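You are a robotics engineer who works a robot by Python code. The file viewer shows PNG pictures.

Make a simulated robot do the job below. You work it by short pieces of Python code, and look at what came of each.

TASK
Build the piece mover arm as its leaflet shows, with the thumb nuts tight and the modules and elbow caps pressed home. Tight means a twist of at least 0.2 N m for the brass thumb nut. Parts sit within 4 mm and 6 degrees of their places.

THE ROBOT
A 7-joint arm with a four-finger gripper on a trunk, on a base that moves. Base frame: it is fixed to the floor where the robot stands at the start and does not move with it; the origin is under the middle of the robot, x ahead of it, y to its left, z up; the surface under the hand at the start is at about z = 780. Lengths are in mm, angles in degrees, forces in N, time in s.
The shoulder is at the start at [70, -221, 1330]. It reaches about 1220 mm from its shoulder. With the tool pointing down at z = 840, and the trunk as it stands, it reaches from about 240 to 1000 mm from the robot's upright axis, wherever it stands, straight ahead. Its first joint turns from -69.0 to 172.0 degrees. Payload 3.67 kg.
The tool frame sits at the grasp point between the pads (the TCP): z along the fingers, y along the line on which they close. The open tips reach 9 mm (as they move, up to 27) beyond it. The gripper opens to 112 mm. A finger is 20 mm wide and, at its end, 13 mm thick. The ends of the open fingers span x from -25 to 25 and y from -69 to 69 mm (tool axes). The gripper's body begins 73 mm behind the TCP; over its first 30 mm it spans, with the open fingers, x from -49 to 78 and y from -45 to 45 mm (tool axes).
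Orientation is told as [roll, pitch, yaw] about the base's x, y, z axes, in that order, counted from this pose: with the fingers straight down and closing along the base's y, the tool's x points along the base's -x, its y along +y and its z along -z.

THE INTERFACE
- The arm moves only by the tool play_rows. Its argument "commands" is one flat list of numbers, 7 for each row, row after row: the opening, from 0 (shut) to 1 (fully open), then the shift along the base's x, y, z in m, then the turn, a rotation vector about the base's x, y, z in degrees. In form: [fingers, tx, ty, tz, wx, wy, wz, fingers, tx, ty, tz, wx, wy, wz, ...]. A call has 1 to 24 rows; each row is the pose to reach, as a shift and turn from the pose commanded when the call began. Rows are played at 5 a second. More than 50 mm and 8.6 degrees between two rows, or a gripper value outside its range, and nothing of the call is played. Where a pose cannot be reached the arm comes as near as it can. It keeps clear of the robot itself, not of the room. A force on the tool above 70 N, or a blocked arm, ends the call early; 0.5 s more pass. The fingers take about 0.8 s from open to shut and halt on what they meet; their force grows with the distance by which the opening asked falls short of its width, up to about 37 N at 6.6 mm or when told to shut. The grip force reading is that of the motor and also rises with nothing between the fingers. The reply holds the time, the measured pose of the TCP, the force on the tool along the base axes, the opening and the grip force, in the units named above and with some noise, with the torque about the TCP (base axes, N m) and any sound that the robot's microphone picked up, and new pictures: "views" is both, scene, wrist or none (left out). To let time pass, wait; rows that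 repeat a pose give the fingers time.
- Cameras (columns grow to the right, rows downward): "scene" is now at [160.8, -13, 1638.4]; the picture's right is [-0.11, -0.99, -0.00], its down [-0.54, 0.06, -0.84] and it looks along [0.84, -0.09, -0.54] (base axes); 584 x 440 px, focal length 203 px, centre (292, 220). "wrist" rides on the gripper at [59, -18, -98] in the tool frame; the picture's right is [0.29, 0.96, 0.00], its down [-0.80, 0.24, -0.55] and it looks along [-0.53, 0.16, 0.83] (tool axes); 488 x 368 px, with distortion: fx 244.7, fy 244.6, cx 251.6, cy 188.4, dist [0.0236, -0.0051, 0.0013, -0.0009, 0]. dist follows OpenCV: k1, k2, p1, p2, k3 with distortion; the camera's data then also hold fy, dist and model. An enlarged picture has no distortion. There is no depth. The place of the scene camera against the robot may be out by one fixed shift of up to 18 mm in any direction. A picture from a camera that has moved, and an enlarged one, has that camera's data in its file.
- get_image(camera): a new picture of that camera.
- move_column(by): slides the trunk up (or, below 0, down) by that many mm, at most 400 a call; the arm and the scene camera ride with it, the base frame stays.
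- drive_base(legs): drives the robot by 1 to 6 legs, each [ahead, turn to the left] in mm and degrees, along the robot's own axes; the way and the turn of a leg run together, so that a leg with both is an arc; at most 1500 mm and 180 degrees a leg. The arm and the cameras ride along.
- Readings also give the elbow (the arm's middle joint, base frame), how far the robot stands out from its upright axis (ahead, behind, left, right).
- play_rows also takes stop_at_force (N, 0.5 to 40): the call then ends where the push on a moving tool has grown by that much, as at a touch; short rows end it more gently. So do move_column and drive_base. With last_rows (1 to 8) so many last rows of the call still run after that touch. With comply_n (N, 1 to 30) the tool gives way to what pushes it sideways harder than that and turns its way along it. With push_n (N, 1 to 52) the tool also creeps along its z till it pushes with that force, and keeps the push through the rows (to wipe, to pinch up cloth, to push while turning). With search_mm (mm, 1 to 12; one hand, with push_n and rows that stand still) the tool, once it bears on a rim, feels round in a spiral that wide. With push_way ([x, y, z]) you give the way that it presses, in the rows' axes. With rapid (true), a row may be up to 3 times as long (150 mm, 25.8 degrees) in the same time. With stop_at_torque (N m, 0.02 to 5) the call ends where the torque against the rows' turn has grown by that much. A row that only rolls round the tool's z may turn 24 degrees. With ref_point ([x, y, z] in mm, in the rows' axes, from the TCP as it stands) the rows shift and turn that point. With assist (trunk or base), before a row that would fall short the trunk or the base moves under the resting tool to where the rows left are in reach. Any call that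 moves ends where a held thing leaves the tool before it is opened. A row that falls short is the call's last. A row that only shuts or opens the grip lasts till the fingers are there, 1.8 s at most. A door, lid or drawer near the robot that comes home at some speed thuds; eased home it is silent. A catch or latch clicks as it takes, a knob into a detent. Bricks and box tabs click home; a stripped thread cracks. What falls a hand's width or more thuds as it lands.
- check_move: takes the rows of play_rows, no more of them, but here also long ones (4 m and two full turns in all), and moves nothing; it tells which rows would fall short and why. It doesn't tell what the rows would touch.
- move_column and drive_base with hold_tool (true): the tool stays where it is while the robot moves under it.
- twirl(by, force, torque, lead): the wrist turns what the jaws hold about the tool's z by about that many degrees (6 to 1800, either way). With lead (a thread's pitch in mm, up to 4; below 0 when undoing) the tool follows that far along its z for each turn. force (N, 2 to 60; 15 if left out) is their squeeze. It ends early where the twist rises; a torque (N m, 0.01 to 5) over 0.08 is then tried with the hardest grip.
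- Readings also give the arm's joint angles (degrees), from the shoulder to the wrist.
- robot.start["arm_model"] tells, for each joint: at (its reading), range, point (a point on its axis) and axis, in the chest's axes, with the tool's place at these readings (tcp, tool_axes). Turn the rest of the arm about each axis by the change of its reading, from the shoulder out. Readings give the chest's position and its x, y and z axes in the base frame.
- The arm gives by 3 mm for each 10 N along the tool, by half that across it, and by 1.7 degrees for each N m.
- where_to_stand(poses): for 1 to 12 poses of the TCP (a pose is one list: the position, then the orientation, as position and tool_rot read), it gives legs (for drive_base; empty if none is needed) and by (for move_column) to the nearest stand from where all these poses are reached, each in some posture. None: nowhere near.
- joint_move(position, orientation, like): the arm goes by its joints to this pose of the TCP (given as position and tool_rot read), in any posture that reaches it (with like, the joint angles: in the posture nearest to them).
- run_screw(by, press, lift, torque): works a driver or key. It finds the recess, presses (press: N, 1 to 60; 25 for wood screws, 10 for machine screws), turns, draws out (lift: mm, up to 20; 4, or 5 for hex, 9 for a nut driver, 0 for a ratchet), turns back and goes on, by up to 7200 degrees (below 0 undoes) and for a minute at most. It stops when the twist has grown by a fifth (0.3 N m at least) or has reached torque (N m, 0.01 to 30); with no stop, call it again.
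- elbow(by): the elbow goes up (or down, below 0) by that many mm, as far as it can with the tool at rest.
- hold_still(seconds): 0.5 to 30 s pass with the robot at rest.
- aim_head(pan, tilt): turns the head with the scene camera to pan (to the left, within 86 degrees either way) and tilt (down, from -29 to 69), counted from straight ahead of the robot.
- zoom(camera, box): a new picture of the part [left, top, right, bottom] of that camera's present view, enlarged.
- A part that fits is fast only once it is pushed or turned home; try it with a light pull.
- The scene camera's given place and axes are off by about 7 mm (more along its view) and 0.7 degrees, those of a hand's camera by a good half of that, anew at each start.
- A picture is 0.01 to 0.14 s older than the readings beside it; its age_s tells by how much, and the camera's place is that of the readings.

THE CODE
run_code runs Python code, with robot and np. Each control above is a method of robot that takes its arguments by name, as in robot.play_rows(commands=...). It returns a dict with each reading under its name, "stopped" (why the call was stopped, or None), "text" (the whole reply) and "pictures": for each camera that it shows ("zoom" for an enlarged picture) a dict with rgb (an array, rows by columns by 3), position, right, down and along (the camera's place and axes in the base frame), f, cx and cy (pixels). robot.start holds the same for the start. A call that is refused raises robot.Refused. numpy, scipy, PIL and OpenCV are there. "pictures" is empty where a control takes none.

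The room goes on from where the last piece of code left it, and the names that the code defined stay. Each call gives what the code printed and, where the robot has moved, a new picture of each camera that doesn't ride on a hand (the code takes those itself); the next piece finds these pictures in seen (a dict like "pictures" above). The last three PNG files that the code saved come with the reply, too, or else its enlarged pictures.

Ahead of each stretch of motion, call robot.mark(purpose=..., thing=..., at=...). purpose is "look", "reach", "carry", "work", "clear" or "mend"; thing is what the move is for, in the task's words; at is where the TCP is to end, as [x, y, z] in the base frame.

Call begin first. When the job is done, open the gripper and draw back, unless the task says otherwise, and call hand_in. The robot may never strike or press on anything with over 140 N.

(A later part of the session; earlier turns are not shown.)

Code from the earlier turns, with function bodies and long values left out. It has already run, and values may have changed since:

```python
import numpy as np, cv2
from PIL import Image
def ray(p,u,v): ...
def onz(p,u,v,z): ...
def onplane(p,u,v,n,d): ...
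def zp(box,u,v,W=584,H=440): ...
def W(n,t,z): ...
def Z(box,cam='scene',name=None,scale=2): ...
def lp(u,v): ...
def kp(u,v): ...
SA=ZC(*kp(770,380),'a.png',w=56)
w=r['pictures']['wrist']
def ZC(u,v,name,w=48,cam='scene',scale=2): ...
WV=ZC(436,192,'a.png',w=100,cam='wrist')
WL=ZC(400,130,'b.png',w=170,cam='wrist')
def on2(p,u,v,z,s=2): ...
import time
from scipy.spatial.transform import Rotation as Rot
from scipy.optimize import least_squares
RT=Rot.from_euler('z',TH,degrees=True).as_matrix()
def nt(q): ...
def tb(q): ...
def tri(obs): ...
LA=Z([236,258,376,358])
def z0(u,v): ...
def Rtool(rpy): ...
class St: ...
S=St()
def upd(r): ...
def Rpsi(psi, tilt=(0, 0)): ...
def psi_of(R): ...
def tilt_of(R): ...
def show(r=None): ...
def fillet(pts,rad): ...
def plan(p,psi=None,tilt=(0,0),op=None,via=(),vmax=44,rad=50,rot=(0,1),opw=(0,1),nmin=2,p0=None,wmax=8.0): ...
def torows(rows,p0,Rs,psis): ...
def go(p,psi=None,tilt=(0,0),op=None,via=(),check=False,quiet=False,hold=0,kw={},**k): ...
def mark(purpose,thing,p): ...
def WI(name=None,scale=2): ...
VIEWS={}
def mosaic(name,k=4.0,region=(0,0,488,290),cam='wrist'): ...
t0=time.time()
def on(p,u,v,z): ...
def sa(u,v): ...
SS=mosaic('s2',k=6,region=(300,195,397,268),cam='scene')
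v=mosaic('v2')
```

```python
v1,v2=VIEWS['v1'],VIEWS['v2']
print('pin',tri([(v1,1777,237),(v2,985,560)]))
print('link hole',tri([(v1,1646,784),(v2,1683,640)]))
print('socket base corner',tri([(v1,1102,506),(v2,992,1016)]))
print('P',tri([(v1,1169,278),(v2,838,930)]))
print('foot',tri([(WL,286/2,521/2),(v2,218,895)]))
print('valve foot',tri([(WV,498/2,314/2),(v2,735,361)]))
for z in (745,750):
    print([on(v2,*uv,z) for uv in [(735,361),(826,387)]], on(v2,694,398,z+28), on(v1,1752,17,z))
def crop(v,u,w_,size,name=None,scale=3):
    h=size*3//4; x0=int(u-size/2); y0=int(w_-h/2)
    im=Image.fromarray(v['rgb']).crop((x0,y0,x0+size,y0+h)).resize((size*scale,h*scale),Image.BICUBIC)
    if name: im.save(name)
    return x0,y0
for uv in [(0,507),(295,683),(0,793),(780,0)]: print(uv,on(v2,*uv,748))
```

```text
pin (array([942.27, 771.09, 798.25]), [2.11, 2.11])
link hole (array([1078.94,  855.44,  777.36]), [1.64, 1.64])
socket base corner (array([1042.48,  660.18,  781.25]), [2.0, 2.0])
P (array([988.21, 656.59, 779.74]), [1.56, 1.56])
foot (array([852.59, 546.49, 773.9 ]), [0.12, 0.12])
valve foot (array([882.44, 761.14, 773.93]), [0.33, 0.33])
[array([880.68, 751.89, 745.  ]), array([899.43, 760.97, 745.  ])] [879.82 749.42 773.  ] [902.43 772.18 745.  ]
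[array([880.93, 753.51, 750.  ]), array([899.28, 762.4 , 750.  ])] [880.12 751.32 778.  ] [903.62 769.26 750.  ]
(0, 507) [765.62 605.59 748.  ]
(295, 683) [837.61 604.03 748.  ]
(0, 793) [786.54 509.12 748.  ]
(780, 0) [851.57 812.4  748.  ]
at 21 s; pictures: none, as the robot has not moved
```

```python
from PIL import ImageDraw
def crops(items,name,size=200,scale=3,cols=3,marks=None):
    # tiles with tick labels in view pixels
    T=size*scale; rows=(len(items)+cols-1)//cols
    out=Image.new('RGB',(T*min(cols,len(items)),T*rows))
    for i,(v,u,w_) in enumerate(items):
        if isinstance(v,str): v=VIEWS[v]
        x0=int(round((u-size/2)/10)*10); y0=int(round((w_-size/2)/10)*10)
        im=Image.fromarray(v['rgb']).crop((x0,y0,x0+size,y0+size)).resize((T,T),Image.BICUBIC)
        a=np.array(im).astype(float); g=min(2.2,235/max(60,np.percentile(a,99.5))); im=Image.fromarray(np.clip(255*(a*g/255)**0.8,0,255).astype(np.uint8))
        d=ImageDraw.Draw(im); st=20 if size<=240 else 50
        for x in range(-(-x0//st)*st,x0+size,st):
            for y in range(-(-y0//st)*st,y0+size,st):
                X,Y=(x-x0)*scale,(y-y0)*scale; d.point([(X,Y),(X+1,Y),(X-1,Y),(X,Y+1),(X,Y-1)],fill=(255,255,0))
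            d.text(((x-x0)*scale+2,1),str(x),fill=(255,255,0))
        for y in range(-(-y0//st)*st,y0+size,st): d.text((1,(y-y0)*scale+2),str(y),fill=(255,255,0))
        for m in (marks[i] if marks else []):
            m=np.array(m,float)
            if m.ndim==1:
                X,Y=(m[0]-x0)*scale,(m[1]-y0)*scale; d.line([X-5,Y,X+5,Y],fill=(255,0,255)); d.line([X,Y-5,X,Y+5],fill=(255,0,255))
            else: d.line([((a_-x0)*scale,(b_-y0)*scale) for a_,b_ in m],fill=(255,0,255))
        out.paste(im,((i%cols)*T,(i//cols)*T))
    out.save(name)
crops([('v2',790,490),('v2',760,670),('v2',1200,600),('v2',1130,760),('v1',700,470),('v1',680,660),('v1',1280,630),('v1',1200,790)],'a.png',size=200,scale=2,cols=4)
```

```text
at 21 s; pictures: a.png
```

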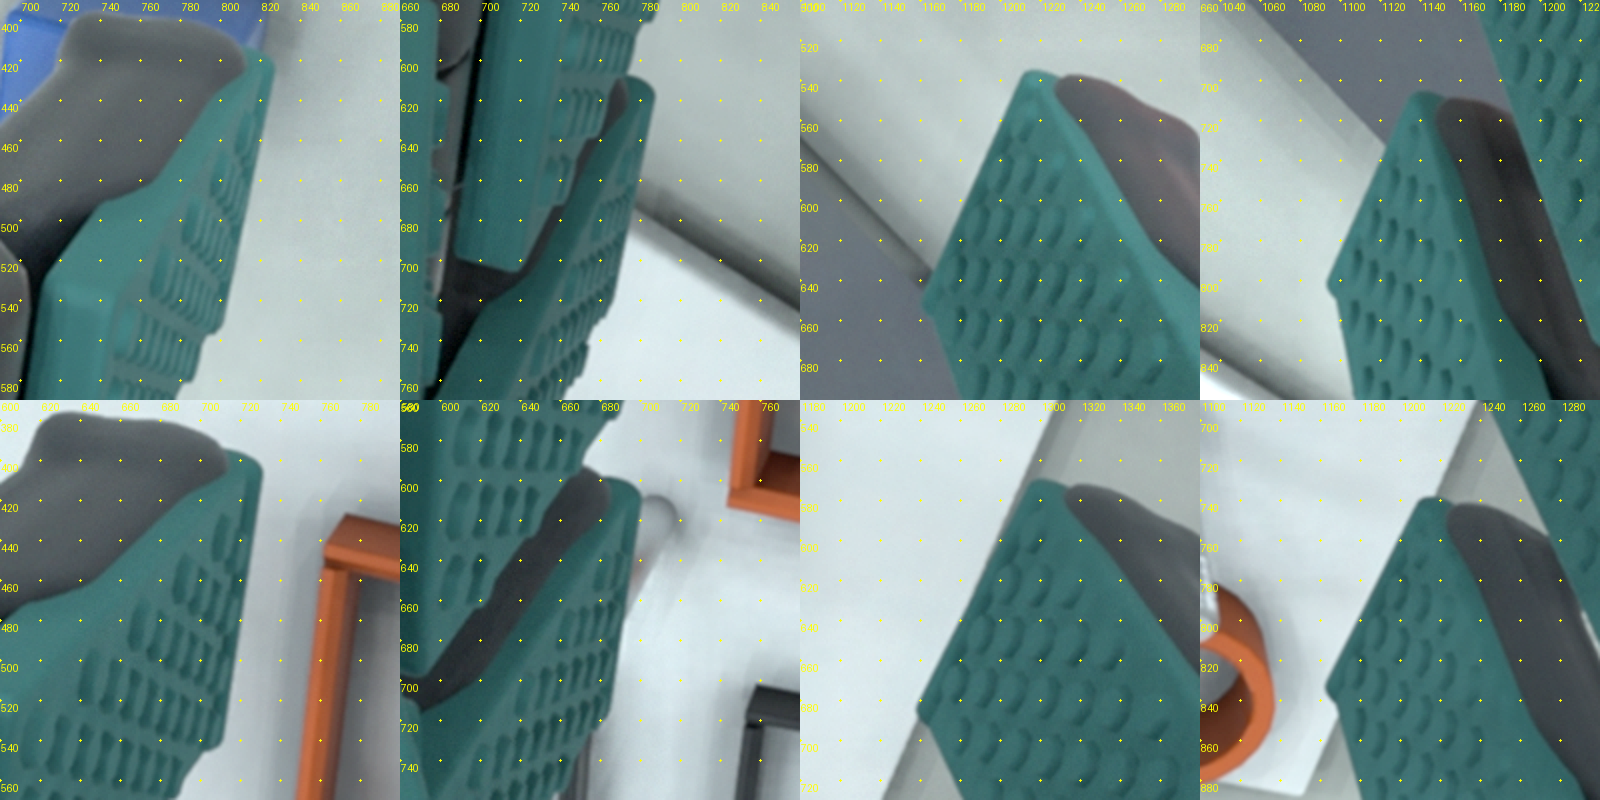

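```python
def camraw(v):
    C=np.array([v['right'],v['down'],v['along']],float).T
    u,_,vt=np.linalg.svd(C); C=u@vt
    return RT.T@np.array(v['position'],float),RT.T@C
# given camera in tool frame
for k in ('v1','v2'):
    v=VIEWS[k]; o,C=camraw(v); print(v['R'].T@(o-v['p']),'\n',np.round(v['R'].T@C,4).tolist())
def camintool(keys):
    os=[];Cs=[]
    for k in keys:
        v=VIEWS[k]; o,C=camraw(v); os.append(v['R'].T@(o-v['p'])); Cs.append(v['R'].T@C)
    return np.mean(os,0),Rot.from_matrix(Cs).mean().as_matrix()
OC,CC=camintool(['v1','v2'])
HE=np.zeros(6); DV={}
def toolpose(v):
    o,C=camraw(v); R=C@CC.T; return o-R@OC,R
def cam(v,he=None,dv=None):
    if isinstance(v,str):
        if dv is None: dv=DV.get(v)
        v=VIEWS[v]
    he=HE if he is None else he
    p,R=toolpose(v)
    if dv is not None: p=p+dv[:3]; R=Rot.from_rotvec(dv[3:],degrees=True).as_matrix()@R
    return p+R@(OC+he[:3]),R@Rot.from_rotvec(he[3:],degrees=True).as_matrix()@CC
def gv(v): return VIEWS[v] if isinstance(v,str) else v
def proj(v,X,he=None,dv=None):
    o,C=cam(v,he,dv); v=gv(v); x=(np.atleast_2d(X)-o)@C
    return np.c_[v['cx']+v['f']*x[:,0]/x[:,2],v['cy']+v['f']*x[:,1]/x[:,2]]
def projT(v,X,he=None):
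    he=HE if he is None else he; v=gv(v)
    x=(np.atleast_2d(X)-OC-he[:3])@(Rot.from_rotvec(he[3:],degrees=True).as_matrix()@CC)
    return np.c_[v['cx']+v['f']*x[:,0]/x[:,2],v['cy']+v['f']*x[:,1]/x[:,2]]
def wray(v,u,w_):
    o,C=cam(v); v=gv(v); d=C@np.array([(u-v['cx'])/v['f'],(w_-v['cy'])/v['f'],1]); return o,d/np.linalg.norm(d)
def tray(v,u,w_):
    v=gv(v); d=Rot.from_rotvec(HE[3:],degrees=True).as_matrix()@CC@np.array([(u-v['cx'])/v['f'],(w_-v['cy'])/v['f'],1]); return OC+HE[:3],d/np.linalg.norm(d)
def wz(v,u,w_,z):
    o,d=wray(v,u,w_); return o+d*(z-o[2])/d[2]
def tz(v,u,w_,z):
    o,d=tray(v,u,w_); return o+d*(z-o[2])/d[2]
def wtri(obs):
    A=np.zeros((3,3)); b=np.zeros(3); L=[]
    for p,u,w_ in obs:
        o,d=wray(p,u,w_); M=np.eye(3)-np.outer(d,d); A+=M; b+=M@o; L.append((o,M))
    x=np.linalg.solve(A,b); return x,[round(float(np.linalg.norm(M@(x-o))),2) for o,M in L]
VIEWS['wv']=dict(WV,cam='wrist'); VIEWS['wl']=dict(WL,cam='wrist')
FING={'v2':[(827,423),(802,552),(787,616),(767,716),(1211,538),(1161,650),(1135,709),(1093,801)],
      'v1':[(731,404),(711,541),(700,608),(684,716),(1295,572),(1239,686),(1209,742),(1163,833)]}
LM={'pinL':[('v1',1777,237),('v2',985,560)],'lk1s':[('v1',1646,784),('v2',1683,640)],'skLb':[('v1',1102,506),('v2',992,1016)],'P':[('v1',1169,278),('v2',838,930)],
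    'foot':[('wl',143,260.5),('v2',218,895)],'vfoot':[('wv',249,157),('v2',735,361)]}
LX={}
def BA(sp=0.25,sr=0.04,verbose=True):
    global HE
    names=[k for k in LM if len(LM[k])>1]; fk=list(FING); vs=sorted({o[0] for k in names for o in LM[k]})
    x0=np.r_[HE,25,5,0,[22]*len(fk),np.concatenate([wtri(LM[k])[0] for k in names]),np.zeros(6*len(vs))]
    i1=9+len(fk); i2=i1+3*len(names)
    byv={k:[(i,o[1],o[2]) for i,nm in enumerate(names) for o in LM[nm] if o[0]==k] for k in vs}
    def res(x,det=False):
        he=x[:6]; out=[he[:3]/2.5,he[3:]/0.3,[x[8]/0.5]]; D={}
        for i,k in enumerate(fk):
            h=VIEWS[k]['open']/2+x[8]
            X=[(xx,s*h,x[9+i]) for s in(-1,1) for xx in (x[6],x[7],-x[7],-x[6])]
            e=projT(k,X,he)-np.array(FING[k]); out.append(e.ravel()/2.0); D['F'+k]=e
        X=x[i1:i2].reshape(-1,3)
        for j,k in enumerate(vs):
            dv=x[i2+6*j:i2+6*j+6]; a=np.array(byv[k])
            e=proj(k,X[a[:,0].astype(int)],he,dv)-a[:,1:]; out.append(e.ravel()/(1.5*max(1,VIEWS[k]['f']/980))); D[k]={names[int(i)]:ee for i,ee in zip(a[:,0],e)}
            out+= [dv[:3]/sp,dv[3:]/sr]
        return D if det else np.concatenate(out)
    s=least_squares(res,x0,loss='soft_l1',f_scale=2); x=s.x; HE=x[:6].copy()
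    sd=np.sqrt(np.diag(np.linalg.inv(s.jac.T@s.jac)))
    for i,k in enumerate(names): LX[k]=x[i1+3*i:i1+3*i+3]
    for j,k in enumerate(vs): DV[k]=x[i2+6*j:i2+6*j+6]
    print('HE',HE,'sd',sd[:6],'fing',x[6:9],{k:(VIEWS[k]['open'],round(x[9+i],1)) for i,k in enumerate(fk)},'rms',np.sqrt(np.mean(s.fun**2)).round(2))
    D=res(x,True)
    for k in D:
        if k[0]=='F': 
            if verbose: print(k,np.abs(D[k]).max().round(1))
        else:
            bad={n:e.round(1).tolist() for n,e in D[k].items() if np.abs(e).max()>3}
            if verbose or bad: print(k,DV[k],bad)
    if verbose:
        for i,k in enumerate(names): print(' ',k,LX[k],sd[i1+3*i:i1+3*i+3].round(1))
BA()
```

```text
[ 58.72 -17.79 -97.5 ] 
 [[0.286, -0.7978, -0.5308], [0.9582, 0.2383, 0.1581], [0.0004, -0.5538, 0.8326]]
[ 59.59 -17.56 -98.31] 
 [[0.289, -0.7969, -0.5304], [0.9573, 0.2418, 0.1583], [0.0021, -0.5536, 0.8328]]
HE [ 5.01  0.82  0.02  0.17 -0.1   0.04] sd [0.67 0.53 2.5  0.2  0.19 0.09] fing [23.97  5.28 -0.65] {'v2': (56.2, np.float64(33.3)), 'v1': (79.6, np.float64(28.8))} rms 0.41
Fv2 2.9
Fv1 1.3
v1 [ 0.03  0.01 -0.    0.   -0.    0.  ] {}
v2 [-0.05 -0.01 -0.    0.    0.   -0.01] {}
wl [ 0.04 -0.01  0.01 -0.   -0.01 -0.01] {}
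wv [-0.02  0.01 -0.    0.    0.    0.  ] {}
  pinL [939.36 773.87 795.18] [0.5 0.5 2.7]
  lk1s [1077.01  859.14  774.76] [0.7 0.6 2.9]
  skLb [1040.69  661.67  778.35] [0.6 0.5 2.8]
  P [985.61 657.86 777.08] [0.6 0.5 2.8]
  foot [849.99 546.68 771.7 ] [1.  1.9 2.9]
  vfoot [880.04 763.94 769.08] [0.7 1.  3.8]
at 21 s; pictures: none, as the robot has not moved
```

```python
def undist(p,k=4):
    K=np.array([[p['f'],0,p['cx']-0.5],[0,p['fy'],p['cy']-0.5],[0,0,1.]]); F=p['f']*k
    K2=np.array([[F,0,p['cx']*k-0.5],[0,F,p['cy']*k-0.5],[0,0,1.]])
    m1,m2=cv2.initUndistortRectifyMap(K,np.array(p['dist']),None,K2,(488*k,368*k),cv2.CV_32FC1)
    return dict(rgb=cv2.remap(p['rgb'],m1,m2,cv2.INTER_CUBIC),f=F,cx=p['cx']*k,cy=p['cy']*k,position=p['position'],right=p['right'],down=p['down'],along=p['along'],cam='wrist')
VIEWS['v0']=dict(undist(w),open=112.1)
X=[(xx,s*(56.05-0.65),18) for s in(-1,1) for xx in (24,5.3,-5.3,-24)]
pp=projT('v0',X); print(pp)
crops([('v0',570,470),('v0',560,680),('v0',1410,700),('v0',1320,860)],'a.png',size=200,scale=2,cols=4,marks=[pp]*4)
```

```text
[[ 587.03  390.07]
 [ 578.19  539.5 ]
 [ 573.79  613.84]
 [ 566.91  730.1 ]
 [1448.06  641.23]
 [1378.67  754.17]
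 [1343.58  811.29]
 [1287.91  901.9 ]]
at 21 s; pictures: a.png
```

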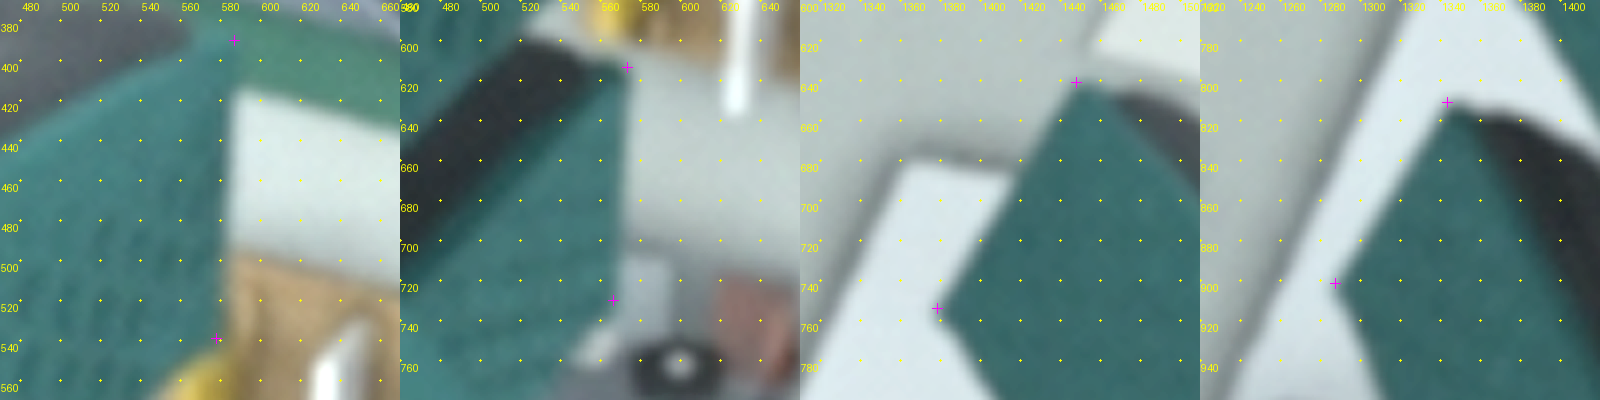

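```python
FING['v0']=[(586,395),(577,544),(572,618),(566,734),(1449,646),(1379,758),(1345,815),(1288,905)]
import inspect
def BA(sp=0.25,sr=0.04,verbose=True,fixz=None):
    global HE
    names=[k for k in LM if len(LM[k])>1]; fk=list(FING); vs=sorted({o[0] for k in names for o in LM[k]})
    x0=np.r_[HE,24,5,0,[22]*len(fk),np.concatenate([wtri(LM[k])[0] for k in names]),np.zeros(6*len(vs))]
    i1=9+len(fk); i2=i1+3*len(names)
    byv={k:[(i,o[1],o[2]) for i,nm in enumerate(names) for o in LM[nm] if o[0]==k] for k in vs}
    def res(x,det=False):
        he=x[:6]; out=[he[:3]/6,he[3:]/0.35,[x[8]/0.7],[(x[9+fk.index('v0')]-9)/0.2]]; D={}
        for i,k in enumerate(fk):
            h=VIEWS[k]['open']/2+x[8]
            X=[(xx,s*h,x[9+i]) for s in(-1,1) for xx in (x[6],x[7],-x[7],-x[6])]
            e=projT(k,X,he)-np.array(FING[k]); out.append(e.ravel()/(3.0 if k=='v0' else 2.0)); D['F'+k]=e
        X=x[i1:i2].reshape(-1,3)
        for j,k in enumerate(vs):
            dv=x[i2+6*j:i2+6*j+6]; a=np.array(byv[k])
            e=proj(k,X[a[:,0].astype(int)],he,dv)-a[:,1:]; out.append(e.ravel()/(1.5*max(1,VIEWS[k]['f']/980))); D[k]={names[int(i)]:ee for i,ee in zip(a[:,0],e)}
            out+= [dv[:3]/sp,dv[3:]/sr]
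        return D if det else np.concatenate(out)
    s=least_squares(res,x0,loss='soft_l1',f_scale=2); x=s.x; HE=x[:6].copy()
    sd=np.sqrt(np.diag(np.linalg.inv(s.jac.T@s.jac)))
    for i,k in enumerate(names): LX[k]=x[i1+3*i:i1+3*i+3]
    for j,k in enumerate(vs): DV[k]=x[i2+6*j:i2+6*j+6]
    print('HE',HE,'sd',sd[:6],'fing',x[6:9],{k:(VIEWS[k]['open'],round(float(x[9+i]),1)) for i,k in enumerate(fk)},'rms',np.sqrt(np.mean(s.fun**2)).round(2))
    D=res(x,True)
    for k in D:
        if k[0]=='F': 
            if verbose: print(k,np.abs(D[k]).max().round(1))
        else:
            bad={n:e.round(1).tolist() for n,e in D[k].items() if np.abs(e).max()>3}
            if verbose or bad: print(k,DV[k],bad)
    if verbose:
        for i,k in enumerate(names): print(' ',k,LX[k],sd[i1+3*i:i1+3*i+3].round(1))
BA()
ZT=778
print([wz('v2',*uv,ZT) for uv in [(735,361),(826,387)]], [wz('wv',u/2,w_/2,ZT) for u,w_ in [(498,314),(436,322),(422,378)]])
print('valve top corner',wtri([('v2',694,398),('wv',570/2,377/2)]))
for uv in [(0,507),(295,683),(780,0)]: print(uv,wz('v2',*uv,781))
print('leaflet top', wtri([('wv',665/2,612/2),('v0',1826,868)]), wz('wv',665/2,612/2,1040), wz('wv',976/2,690/2,1040))
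for uv in [(0,822),(100,843),(370,905)]: print('back edge',wz('v1',*uv,ZT))
print(wz('v2',1921,1030,ZT),wz('v2',1660,1145,ZT))
```

```text
HE [ 5.48  0.64 -8.39  0.13 -0.18  0.03] sd [0.54 0.52 0.7  0.19 0.19 0.09] fing [24.05  5.3  -0.54] {'v2': (56.2, 25.4), 'v1': (79.6, 20.8), 'v0': (112.1, 9.0)} rms 0.37
Fv2 2.7
Fv1 1.9
Fv0 1.7
v1 [ 0.08  0.03  0.    0.   -0.01  0.  ] {}
v2 [-0.07 -0.03 -0.01  0.    0.   -0.01] {}
wl [ 0.03 -0.01  0.   -0.   -0.01 -0.  ] {}
wv [-0.03  0.01 -0.    0.    0.01  0.01] {}
  pinL [939.28 773.97 803.54] [0.4 0.4 0.9]
  lk1s [1076.99  859.33  783.33] [0.7 0.6 1.4]
  skLb [1040.68  661.7   786.96] [0.5 0.5 1.2]
  P [985.58 657.87 785.63] [0.6 0.5 1.1]
  foot [850.01 546.93 780.47] [1.  1.8 1.4]
  vfoot [880.02 764.22 778.05] [0.7 1.  2.7]
[array([879.97, 764.22, 778.  ]), array([896.76, 772.36, 778.  ])] [array([880.49, 764.29, 778.  ]), array([886.59, 750.66, 778.  ]), array([902.48, 758.28, 778.  ])]
valve top corner (array([879.76, 763.51, 806.99]), [0.32, 0.32])
(0, 507) [776.75 633.07 781.  ]
(295, 683) [841.28 631.67 781.  ]
(780, 0) [854.03 818.45 781.  ]
leaflet top (array([ 671.16,  232.91, 1294.73]), [0.01, 0.01]) [ 810.31  548.56 1040.  ] [ 811.32  600.19 1040.  ]
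back edge [1252.51  349.12  778.  ]
back edge [1252.68  379.5   778.  ]
back edge [1255.83  466.12  778.  ]
[1265.49  842.71  778.  ] [1261.37  759.73  778.  ]
at 21 s; pictures: none, as the robot has not moved
```

```python
print([wz('wv',u/2,w_/2,807) for u,w_ in [(570,377),(504,385),(490,445)]])
crops([('v1',930,800),('v1',785,765),('v1',1085,830)],'a.png',size=140,scale=4)
crops([('v1',810,530),('v1',1035,580)],'b.png',size=230,scale=3)
```

```text
[array([880.07, 763.42, 807.  ]), array([886.21, 749.45, 807.  ]), array([902.72, 758.02, 807.  ])]
at 21 s; pictures: a.png, b.png
```

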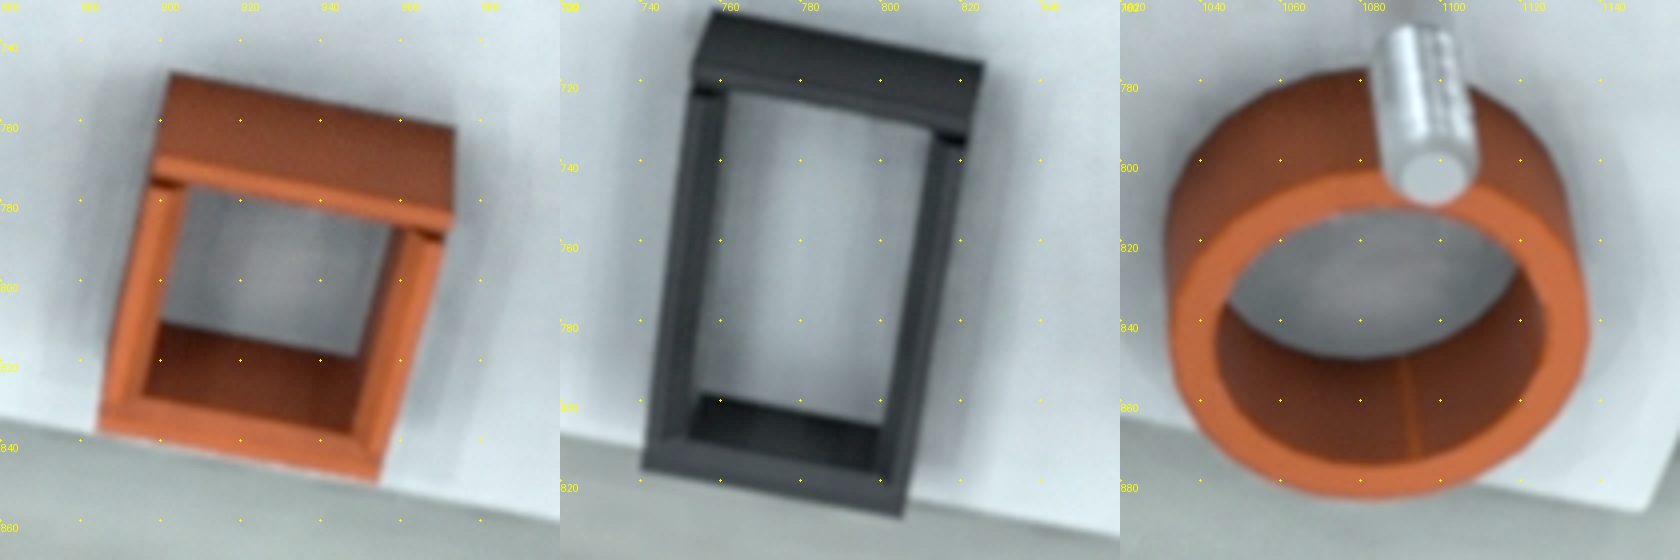

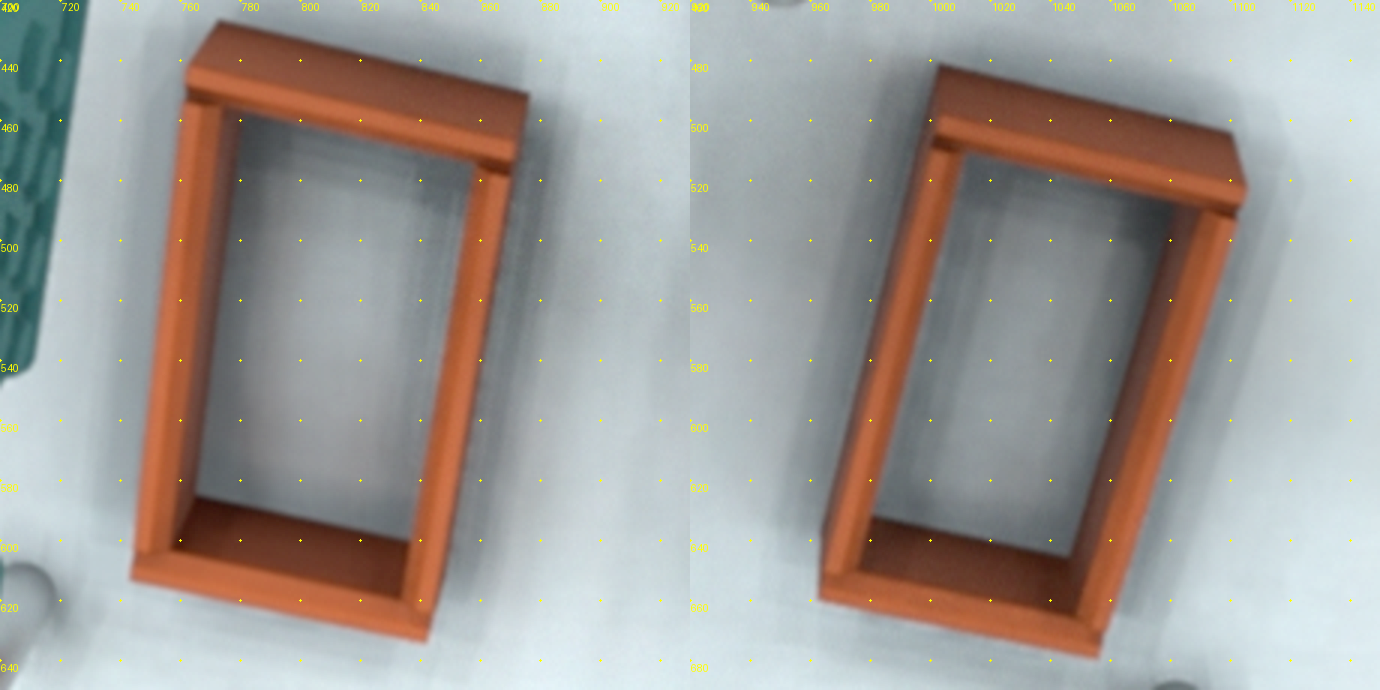

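```python
ZP=785.5
def hgt(v,base,top,zb):
    b=wz(v,*base,zb); o,d=wray(v,*top); s=((b-o)[:2]@d[:2])/(d[:2]@d[:2]); return (o+d*s)[2]
def rect(v,bf,tf,tb_):
    h=np.mean([hgt(v,bf[i],tf[i],ZP) for i in (0,1)])
    F=[wz(v,*u,ZP) for u in bf]; B=[wz(v,*u,h) for u in tb_]
    c=np.mean(F+B,0); d=(B[0]+B[1]-F[0]-F[1])[:2]/2; e=(F[1]+B[1]-F[0]-B[0])[:2]/2
    print('c',c[:2],'top',h.round(1),'len',np.linalg.norm(d).round(1),'wid',np.linalg.norm(e).round(1),'ang',np.degrees(np.arctan2(d[1],d[0])).round(1),np.degrees(np.arctan2(-e[0],e[1])).round(1))
rect('v1',[(902,748),(974,762)],[(898,769),(973,784)],[(884,838),(955,851)])
rect('v1',[(758,703),(826,716)],[(753,717),(823,731)],[(740,817),(806,830)])
rect('v1',[(773,427),(876,451)],[(762,442),(872,467)],[(743,613),(842,634)])
rect('v1',[(1003,481),(1101,504)],[(1002,498),(1106,522)],[(963,659),(1056,679)])
print('plate edges',[wz('v1',*u,ZP)[:2] for u in [(541,0),(545,440),(1541,0),(1298,570),(1151,887)]])
for z in (799,801): print('ring',[wz('v1',*u,z)[:2] for u in [(1085,843),(1032,843),(1137,843),(1085,885),(1085,803),(1044,845),(1126,842)]])
```

```text
c [1143.53  642.32] top 797.1 len 26.8 wid 22.7 ang 3.8 3.6
c [1145.97  596.41] top 793.6 len 37.9 wid 20.6 ang 3.6 3.3
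c [1068.45  589.8 ] top 798.6 len 46.7 wid 26.5 ang 3.2 3.5
c [1064.81  649.72] top 798.6 len 46.6 wid 26.6 ang 3.4 3.3
plate edges [array([974.55, 515.19]), array([1066.01,  520.32]), array([915.72, 710.27]), array([1042.54,  719.74]), array([1161.24,  724.67])]
ring [array([1139.77,  691.94]), array([1144.56,  676.18]), array([1135.06,  707.39]), array([1156.01,  697.84]), array([1125.19,  686.64]), array([1144.23,  680.01]), array([1135.68,  703.98])]
ring [array([1138.29,  691.23]), array([1143.04,  675.61]), array([1133.62,  706.55]), array([1154.39,  697.08]), array([1123.83,  685.98]), array([1142.71,  679.4 ]), array([1134.24,  703.17])]
at 21 s; pictures: none, as the robot has not moved
```

```python
def tip(op): return 27-55+np.sqrt(55**2-(op/2-15)**2)
S.cp=None
def go(p,psi=None,tilt=(0,0),op=None,via=(),check=False,quiet=False,hold=0,kw={},**k):
    # rows are counted from the measured pose, so what is left of the last move's error is taken out
    rows,psi0,t0,p0=plan(np.array(p,float),psi,tilt,op,via,**k)
    rows+= [rows[-1]]*hold
    if check:
        rr=rows if len(rows)<=24 else rows[1::2]+[rows[-1]]
        print(len(rows),robot.check_move(commands=torows(rr,p0,S.R,psi0))['text']); return
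    Rs=S.R; ps=psi0
    nch=int(np.ceil(len(rows)/24)); sz=int(np.ceil(len(rows)/nch))
    for i in range(0,len(rows),sz):
        ch=rows[i:i+sz]
        r=upd(robot.play_rows(commands=torows(ch,p0,Rs,ps),**kw))
        S.cop=ch[-1][0]; p0=ch[-1][1]; ps=ch[-1][2]; Rs=Rpsi(ps,ch[-1][3]); S.psi=ps
        if r['stopped']: break
    sync()
    if not quiet: show(); print('   err',S.p-np.array(p))
    return r
def sync():
    p=robot.get_image(camera='wrist')['pictures']['wrist']; S.pr=S.p.copy(); S.p,S.R=toolpose(p); S.img=p
def near(name,k=4,region=(150,70,350,250)): return mosaic(name,k,region)
def save(v,name='a.png',scale=1,marks=(),gain=True):
    v=gv(v); a=v['rgb'].astype(float)
    if gain: g=min(2.2,240/max(60,np.percentile(a,99.7))); a=np.clip(255*(a*g/255)**0.8,0,255)
    im=Image.fromarray(a.astype(np.uint8))
    if scale!=1: im=im.resize((int(im.width*scale),int(im.height*scale)),Image.BICUBIC)
    d=ImageDraw.Draw(im)
    for m in marks:
        m=np.array(m,float)*scale
        if m.ndim==1: d.line([m[0]-5,m[1],m[0]+5,m[1]],fill=(255,0,255)); d.line([m[0],m[1]-5,m[0],m[1]+5],fill=(255,0,255))
        else: d.line([tuple(q) for q in m],fill=(255,0,255))
    im.save(name)
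def boxl(c,ang,L,Wd,z):
    a=np.radians(ang); e=np.array([np.cos(a),np.sin(a)]); f=np.array([-e[1],e[0]])
    return np.array([[*(np.array(c[:2])+sx*L/2*e+sy*Wd/2*f),z] for sx,sy in [(1,1),(1,-1),(-1,-1),(-1,1),(1,1)]])
def circ(c,rad,z=None,n=48):
    a=np.linspace(0,2*np.pi,n+1); return np.c_[c[0]+rad*np.cos(a),c[1]+rad*np.sin(a),np.full(n+1,c[2] if z is None else z)]
sync(); print(S.p,S.pr)
go([892,761.5,850],-64,op=40)
v=near('v3')
save(v,marks=[proj(v,boxl((891.8,761.4),26,20,16,808)),proj(v,boxl((891.8,761.4),26,20,16,778.5))],scale=1.3)
```

```text
[932.66 780.59 879.49] [932.73 780.12 879.1 ]
t 21.8 p [890.59 759.46 850.27] psi -64.01 tilt [ 0.14 -0.39] open 40.1 grip 0.0 F [ 1.08  1.12 -1.4 ] T [-0.03  0.02 -0.02] stop None
   j [119.8, -13.7, 5.0, 116.1, 44.6, -3.4, 31.9] elbow [ 826.  765. 1551.] chest z 1330.2 {"joints allow a turn about the tool's z of": [80.0, -320.0]}
   err [-1.41 -2.04  0.27]
at 22 s; pictures: scene, a.png
```

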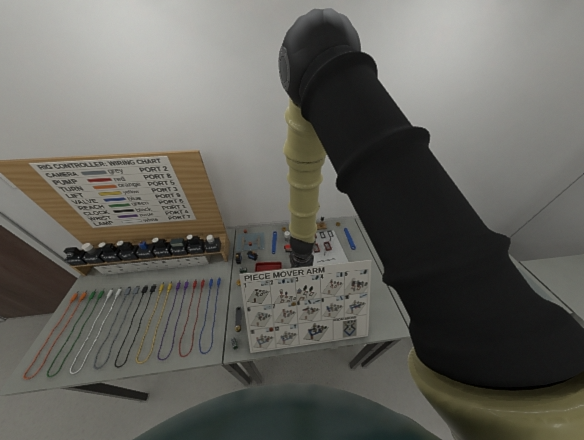

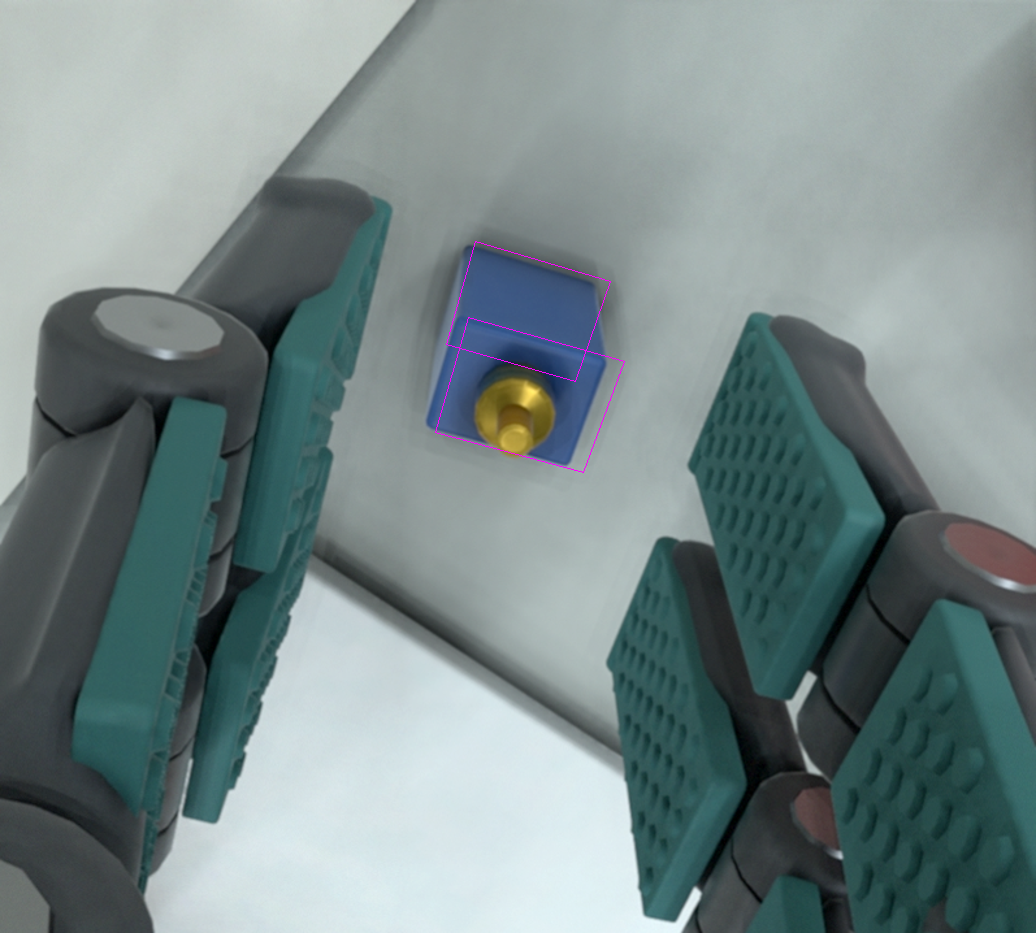

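```python
print([toolpose(z)[0].round(2).tolist() for z in S.zs]); print(S.p,S.pr)
sync(); print(S.p,psi_of(S.R),tilt_of(S.R))
crops([('v3',400,270),('v2',760,400)],'a.png',size=200,scale=4)
a=Z([236,258,376,358]); print(np.abs(a['rgb'].astype(float)-LA['rgb'])[100:].mean())
Image.fromarray(np.hstack([a['rgb'],LA['rgb']])).save('b.png')
```

```text
[[890.59, 759.46, 850.27], [890.59, 759.46, 850.27], [890.59, 759.46, 850.27], [890.59, 759.46, 850.27], [890.59, 759.46, 850.27], [890.59, 759.46, 850.27]]
[890.59 759.46 850.27] [891.18 759.   850.2 ]
[890.59 759.46 850.27] -64.00886250553356 [ 0.14 -0.39]
3.9487207896857375
at 22 s; pictures: a.png, b.png
```

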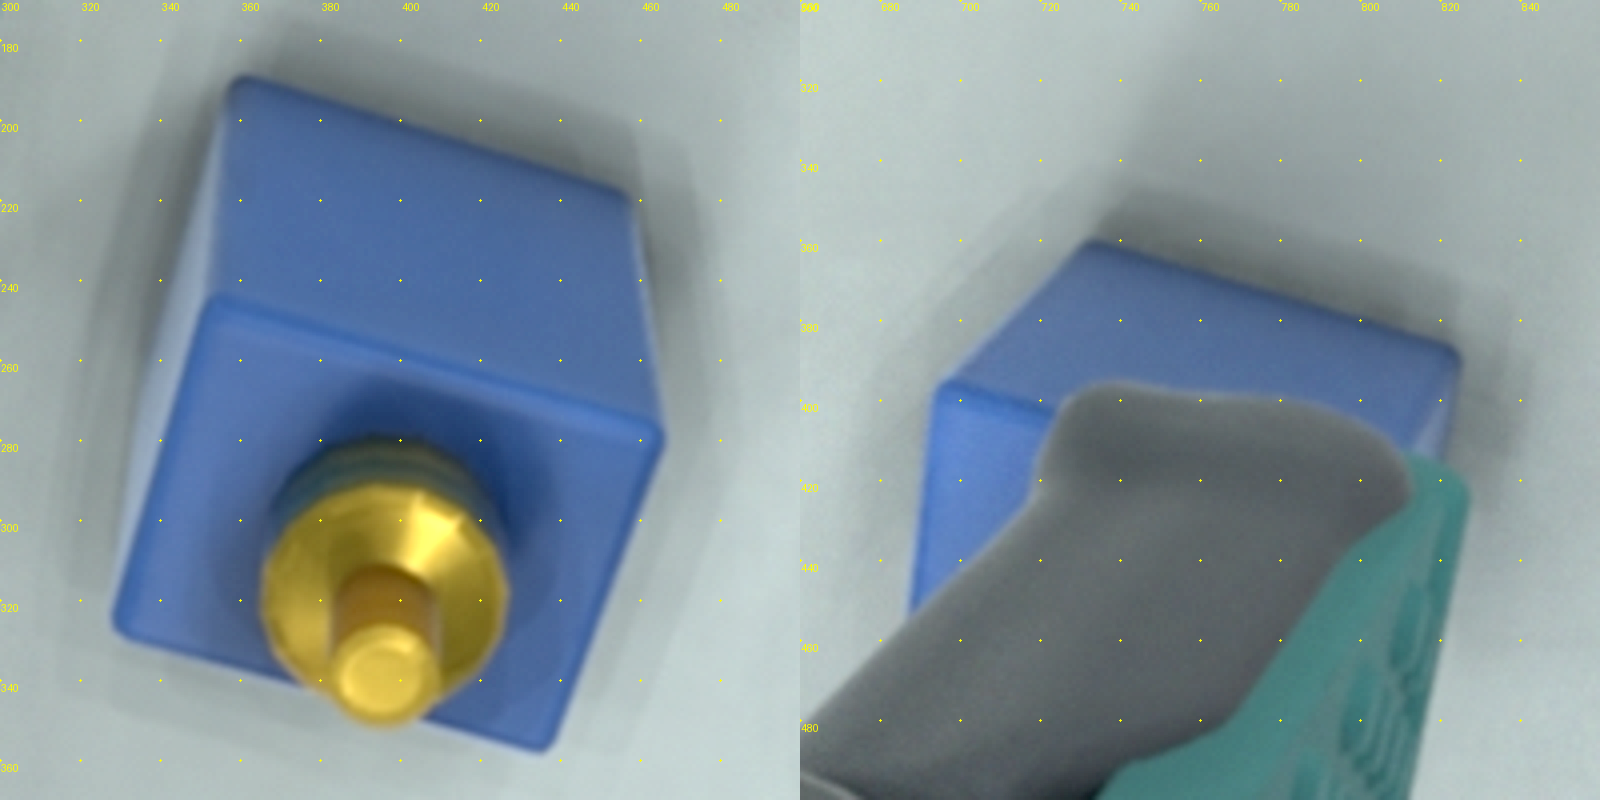

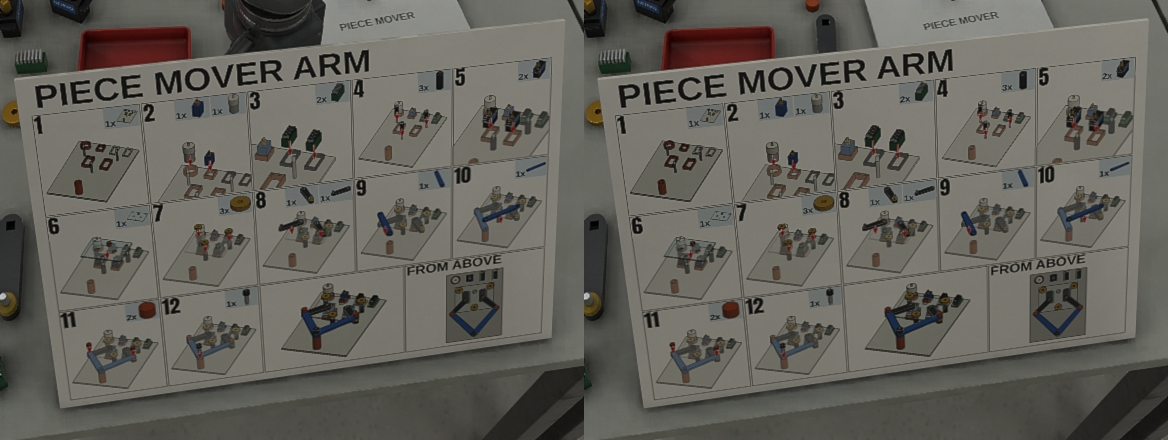

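```python
LM['vfoot']=[('wv',249,157),('v2',733,359),('v3',358,188)]
LM['vfoot2']=[('v2',826,388),('v3',458,218)]
LM['vtop']=[('v2',694,395),('v3',353,243),('wv',285,188.5)]
LM['vnoz']=[('v3',395,339),('wv',282,220.5)]
BA(verbose=False); print({k:LX[k] for k in ('vfoot','vfoot2','vtop','vnoz')},DV)
q=np.array([wz('v3',*u,807.5) for u in [(351,242),(468,276),(437,360),(326,329)]]); c=q.mean(0); d=q[1]+q[2]-q[0]-q[3]
print(q,c,np.degrees(np.arctan2(d[1],d[0])),np.linalg.norm(d)/2)
```

```text
HE [ 5.39  0.97 -8.58  0.28 -0.11  0.03] sd [0.49 0.32 0.65 0.11 0.14 0.08] fing [24.06  5.3  -0.51] {'v2': (56.2, 25.4), 'v1': (79.6, 20.8), 'v0': (112.1, 9.0)} rms 0.43
{'vfoot': array([878.98, 762.95, 776.17]), 'vfoot2': array([896.71, 770.97, 775.16]), 'vtop': array([878.92, 762.98, 805.09]), 'vnoz': array([890.99, 759.91, 818.48])} {'v1': array([ 0.08,  0.03,  0.02,  0.  , -0.01,  0.  ]), 'v2': array([-0.09, -0.32,  0.06, -0.01,  0.01, -0.01]), 'wl': array([ 0.04, -0.01,  0.01, -0.  , -0.01, -0.01]), 'wv': array([-0.07,  0.01, -0.02, -0.  ,  0.01,  0.02]), 'v3': array([ 0.03,  0.28, -0.06,  0.01, -0.  , -0.  ])}
[[878.07 763.67 807.5 ]
 [895.68 772.16 807.5 ]
 [902.46 757.84 807.5 ]
 [884.87 749.47 807.5 ]] [890.27 760.79 807.5 ] 25.582417471720717 19.512090386666564
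at 22 s; pictures: none, as the robot has not moved
```

```python
def grip(op=0,n=1):
    r=upd(robot.play_rows(commands=[op/112.,0,0,0,0,0,0]*n)); S.cop=op; sync(); show(); return r
go([890.6,760.3,818],-64.4,op=36,vmax=20)
grip(0)
v=near('v4'); save(v,scale=1.3)
```

```text
t 22.9 p [891.38 761.15 817.74] psi -63.90 tilt [0.3  0.17] open 35.7 grip 0.1 F [-0.24  0.21 -0.3 ] T [-0.02 -0.01  0.  ] stop None
   j [115.9, -13.2, 4.8, 113.6, 44.3, -2.4, 31.7] elbow [ 839.  759. 1514.] chest z 1330.2 {"joints allow a turn about the tool's z of": [260.0, -320.0]}
   err [ 0.78  0.85 -0.26]
t 23.4 p [891.93 761.   816.83] psi -64.45 tilt [0.14 0.22] open 20.2 grip 36.7 F [-0.58 -0.    0.4 ] T [-0.02 -0.    0.02] stop None
   j [115.8, -13.2, 4.7, 113.6, 44.5, -2.4, 31.9] elbow [ 842.  763. 1519.] chest z 1330.2 {'mean force': [-0.09, -0.22, 0.12], "joints allow a turn about the tool's z of": [260.0, -320.0]}
at 23 s; pictures: scene, a.png
```

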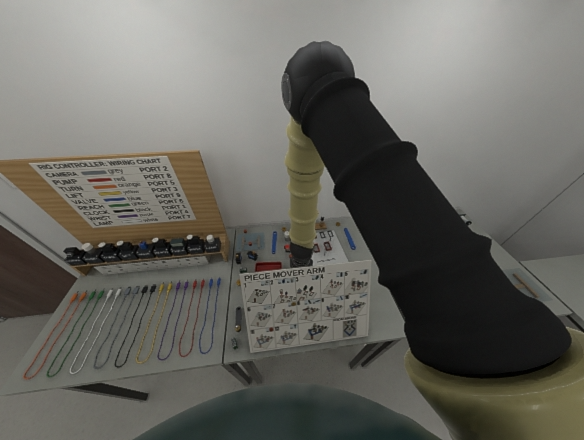

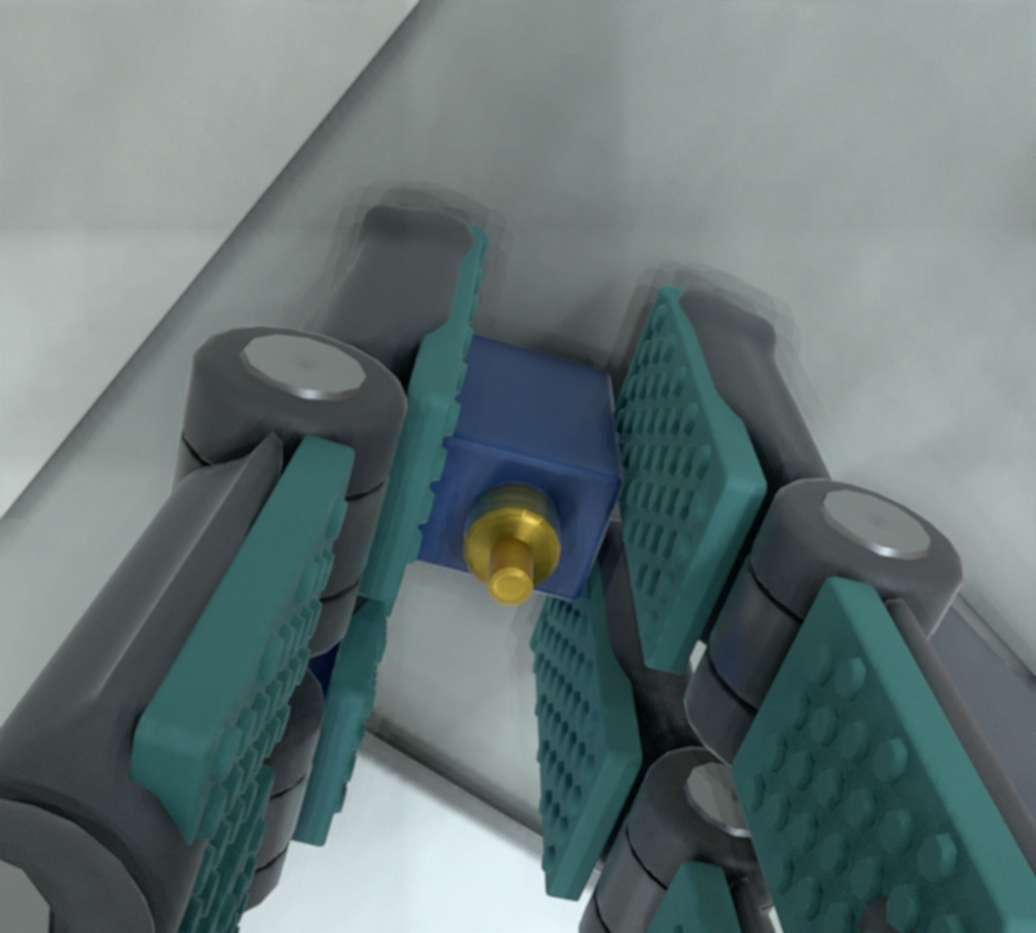

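```python
def ty(v,u,w_,y):
    o,d=tray(v,u,w_); return o+d*(y-o[1])/d[1]
for nm,uv in dict(topnr=(620,478),topfr=(578,598),botnr=(610,374)).items():
    print(nm,ty('v4',uv[0]/1.3,uv[1]/1.3,10),tz('v4',uv[0]/1.3,uv[1]/1.3,40 if nm[0]=='b' else 10))
print('noz',tz('v4',510/1.3,585/1.3,-2.5))
mark('carry','valve',[1143.5,642.3,826])
go([1143.5,642.3,852],-86.5,via=[[900,760,880],[1130,648,890]],rad=60,hold=1)
v=mosaic('v5'); save(v)
```

```text
topnr [ 7.53 10.   13.67] [ 9.27  9.18 10.  ]
topfr [-7.01 10.   11.85] [-5.89  9.58 10.  ]
botnr [ 8.22 10.   39.91] [ 8.19 10.02 40.  ]
noz [ 1.18  0.02 -2.5 ]
t 25.9 p [1143.59  643.3   850.58] psi -86.17 tilt [-0.19 -0.22] open 20.2 grip 37.4 F [-0.57 -0.81 -0.2 ] T [0. 0. 0.] stop None
   j [107.6, -13.8, -16.7, 79.2, 36.9, -34.6, 60.6] elbow [ 865.  753. 1448.] chest z 1329.7 {"joints allow a turn about the tool's z of": [120.0, -300.0]}
   err [ 0.09  1.   -1.42]
at 26 s; pictures: scene, a.png
```

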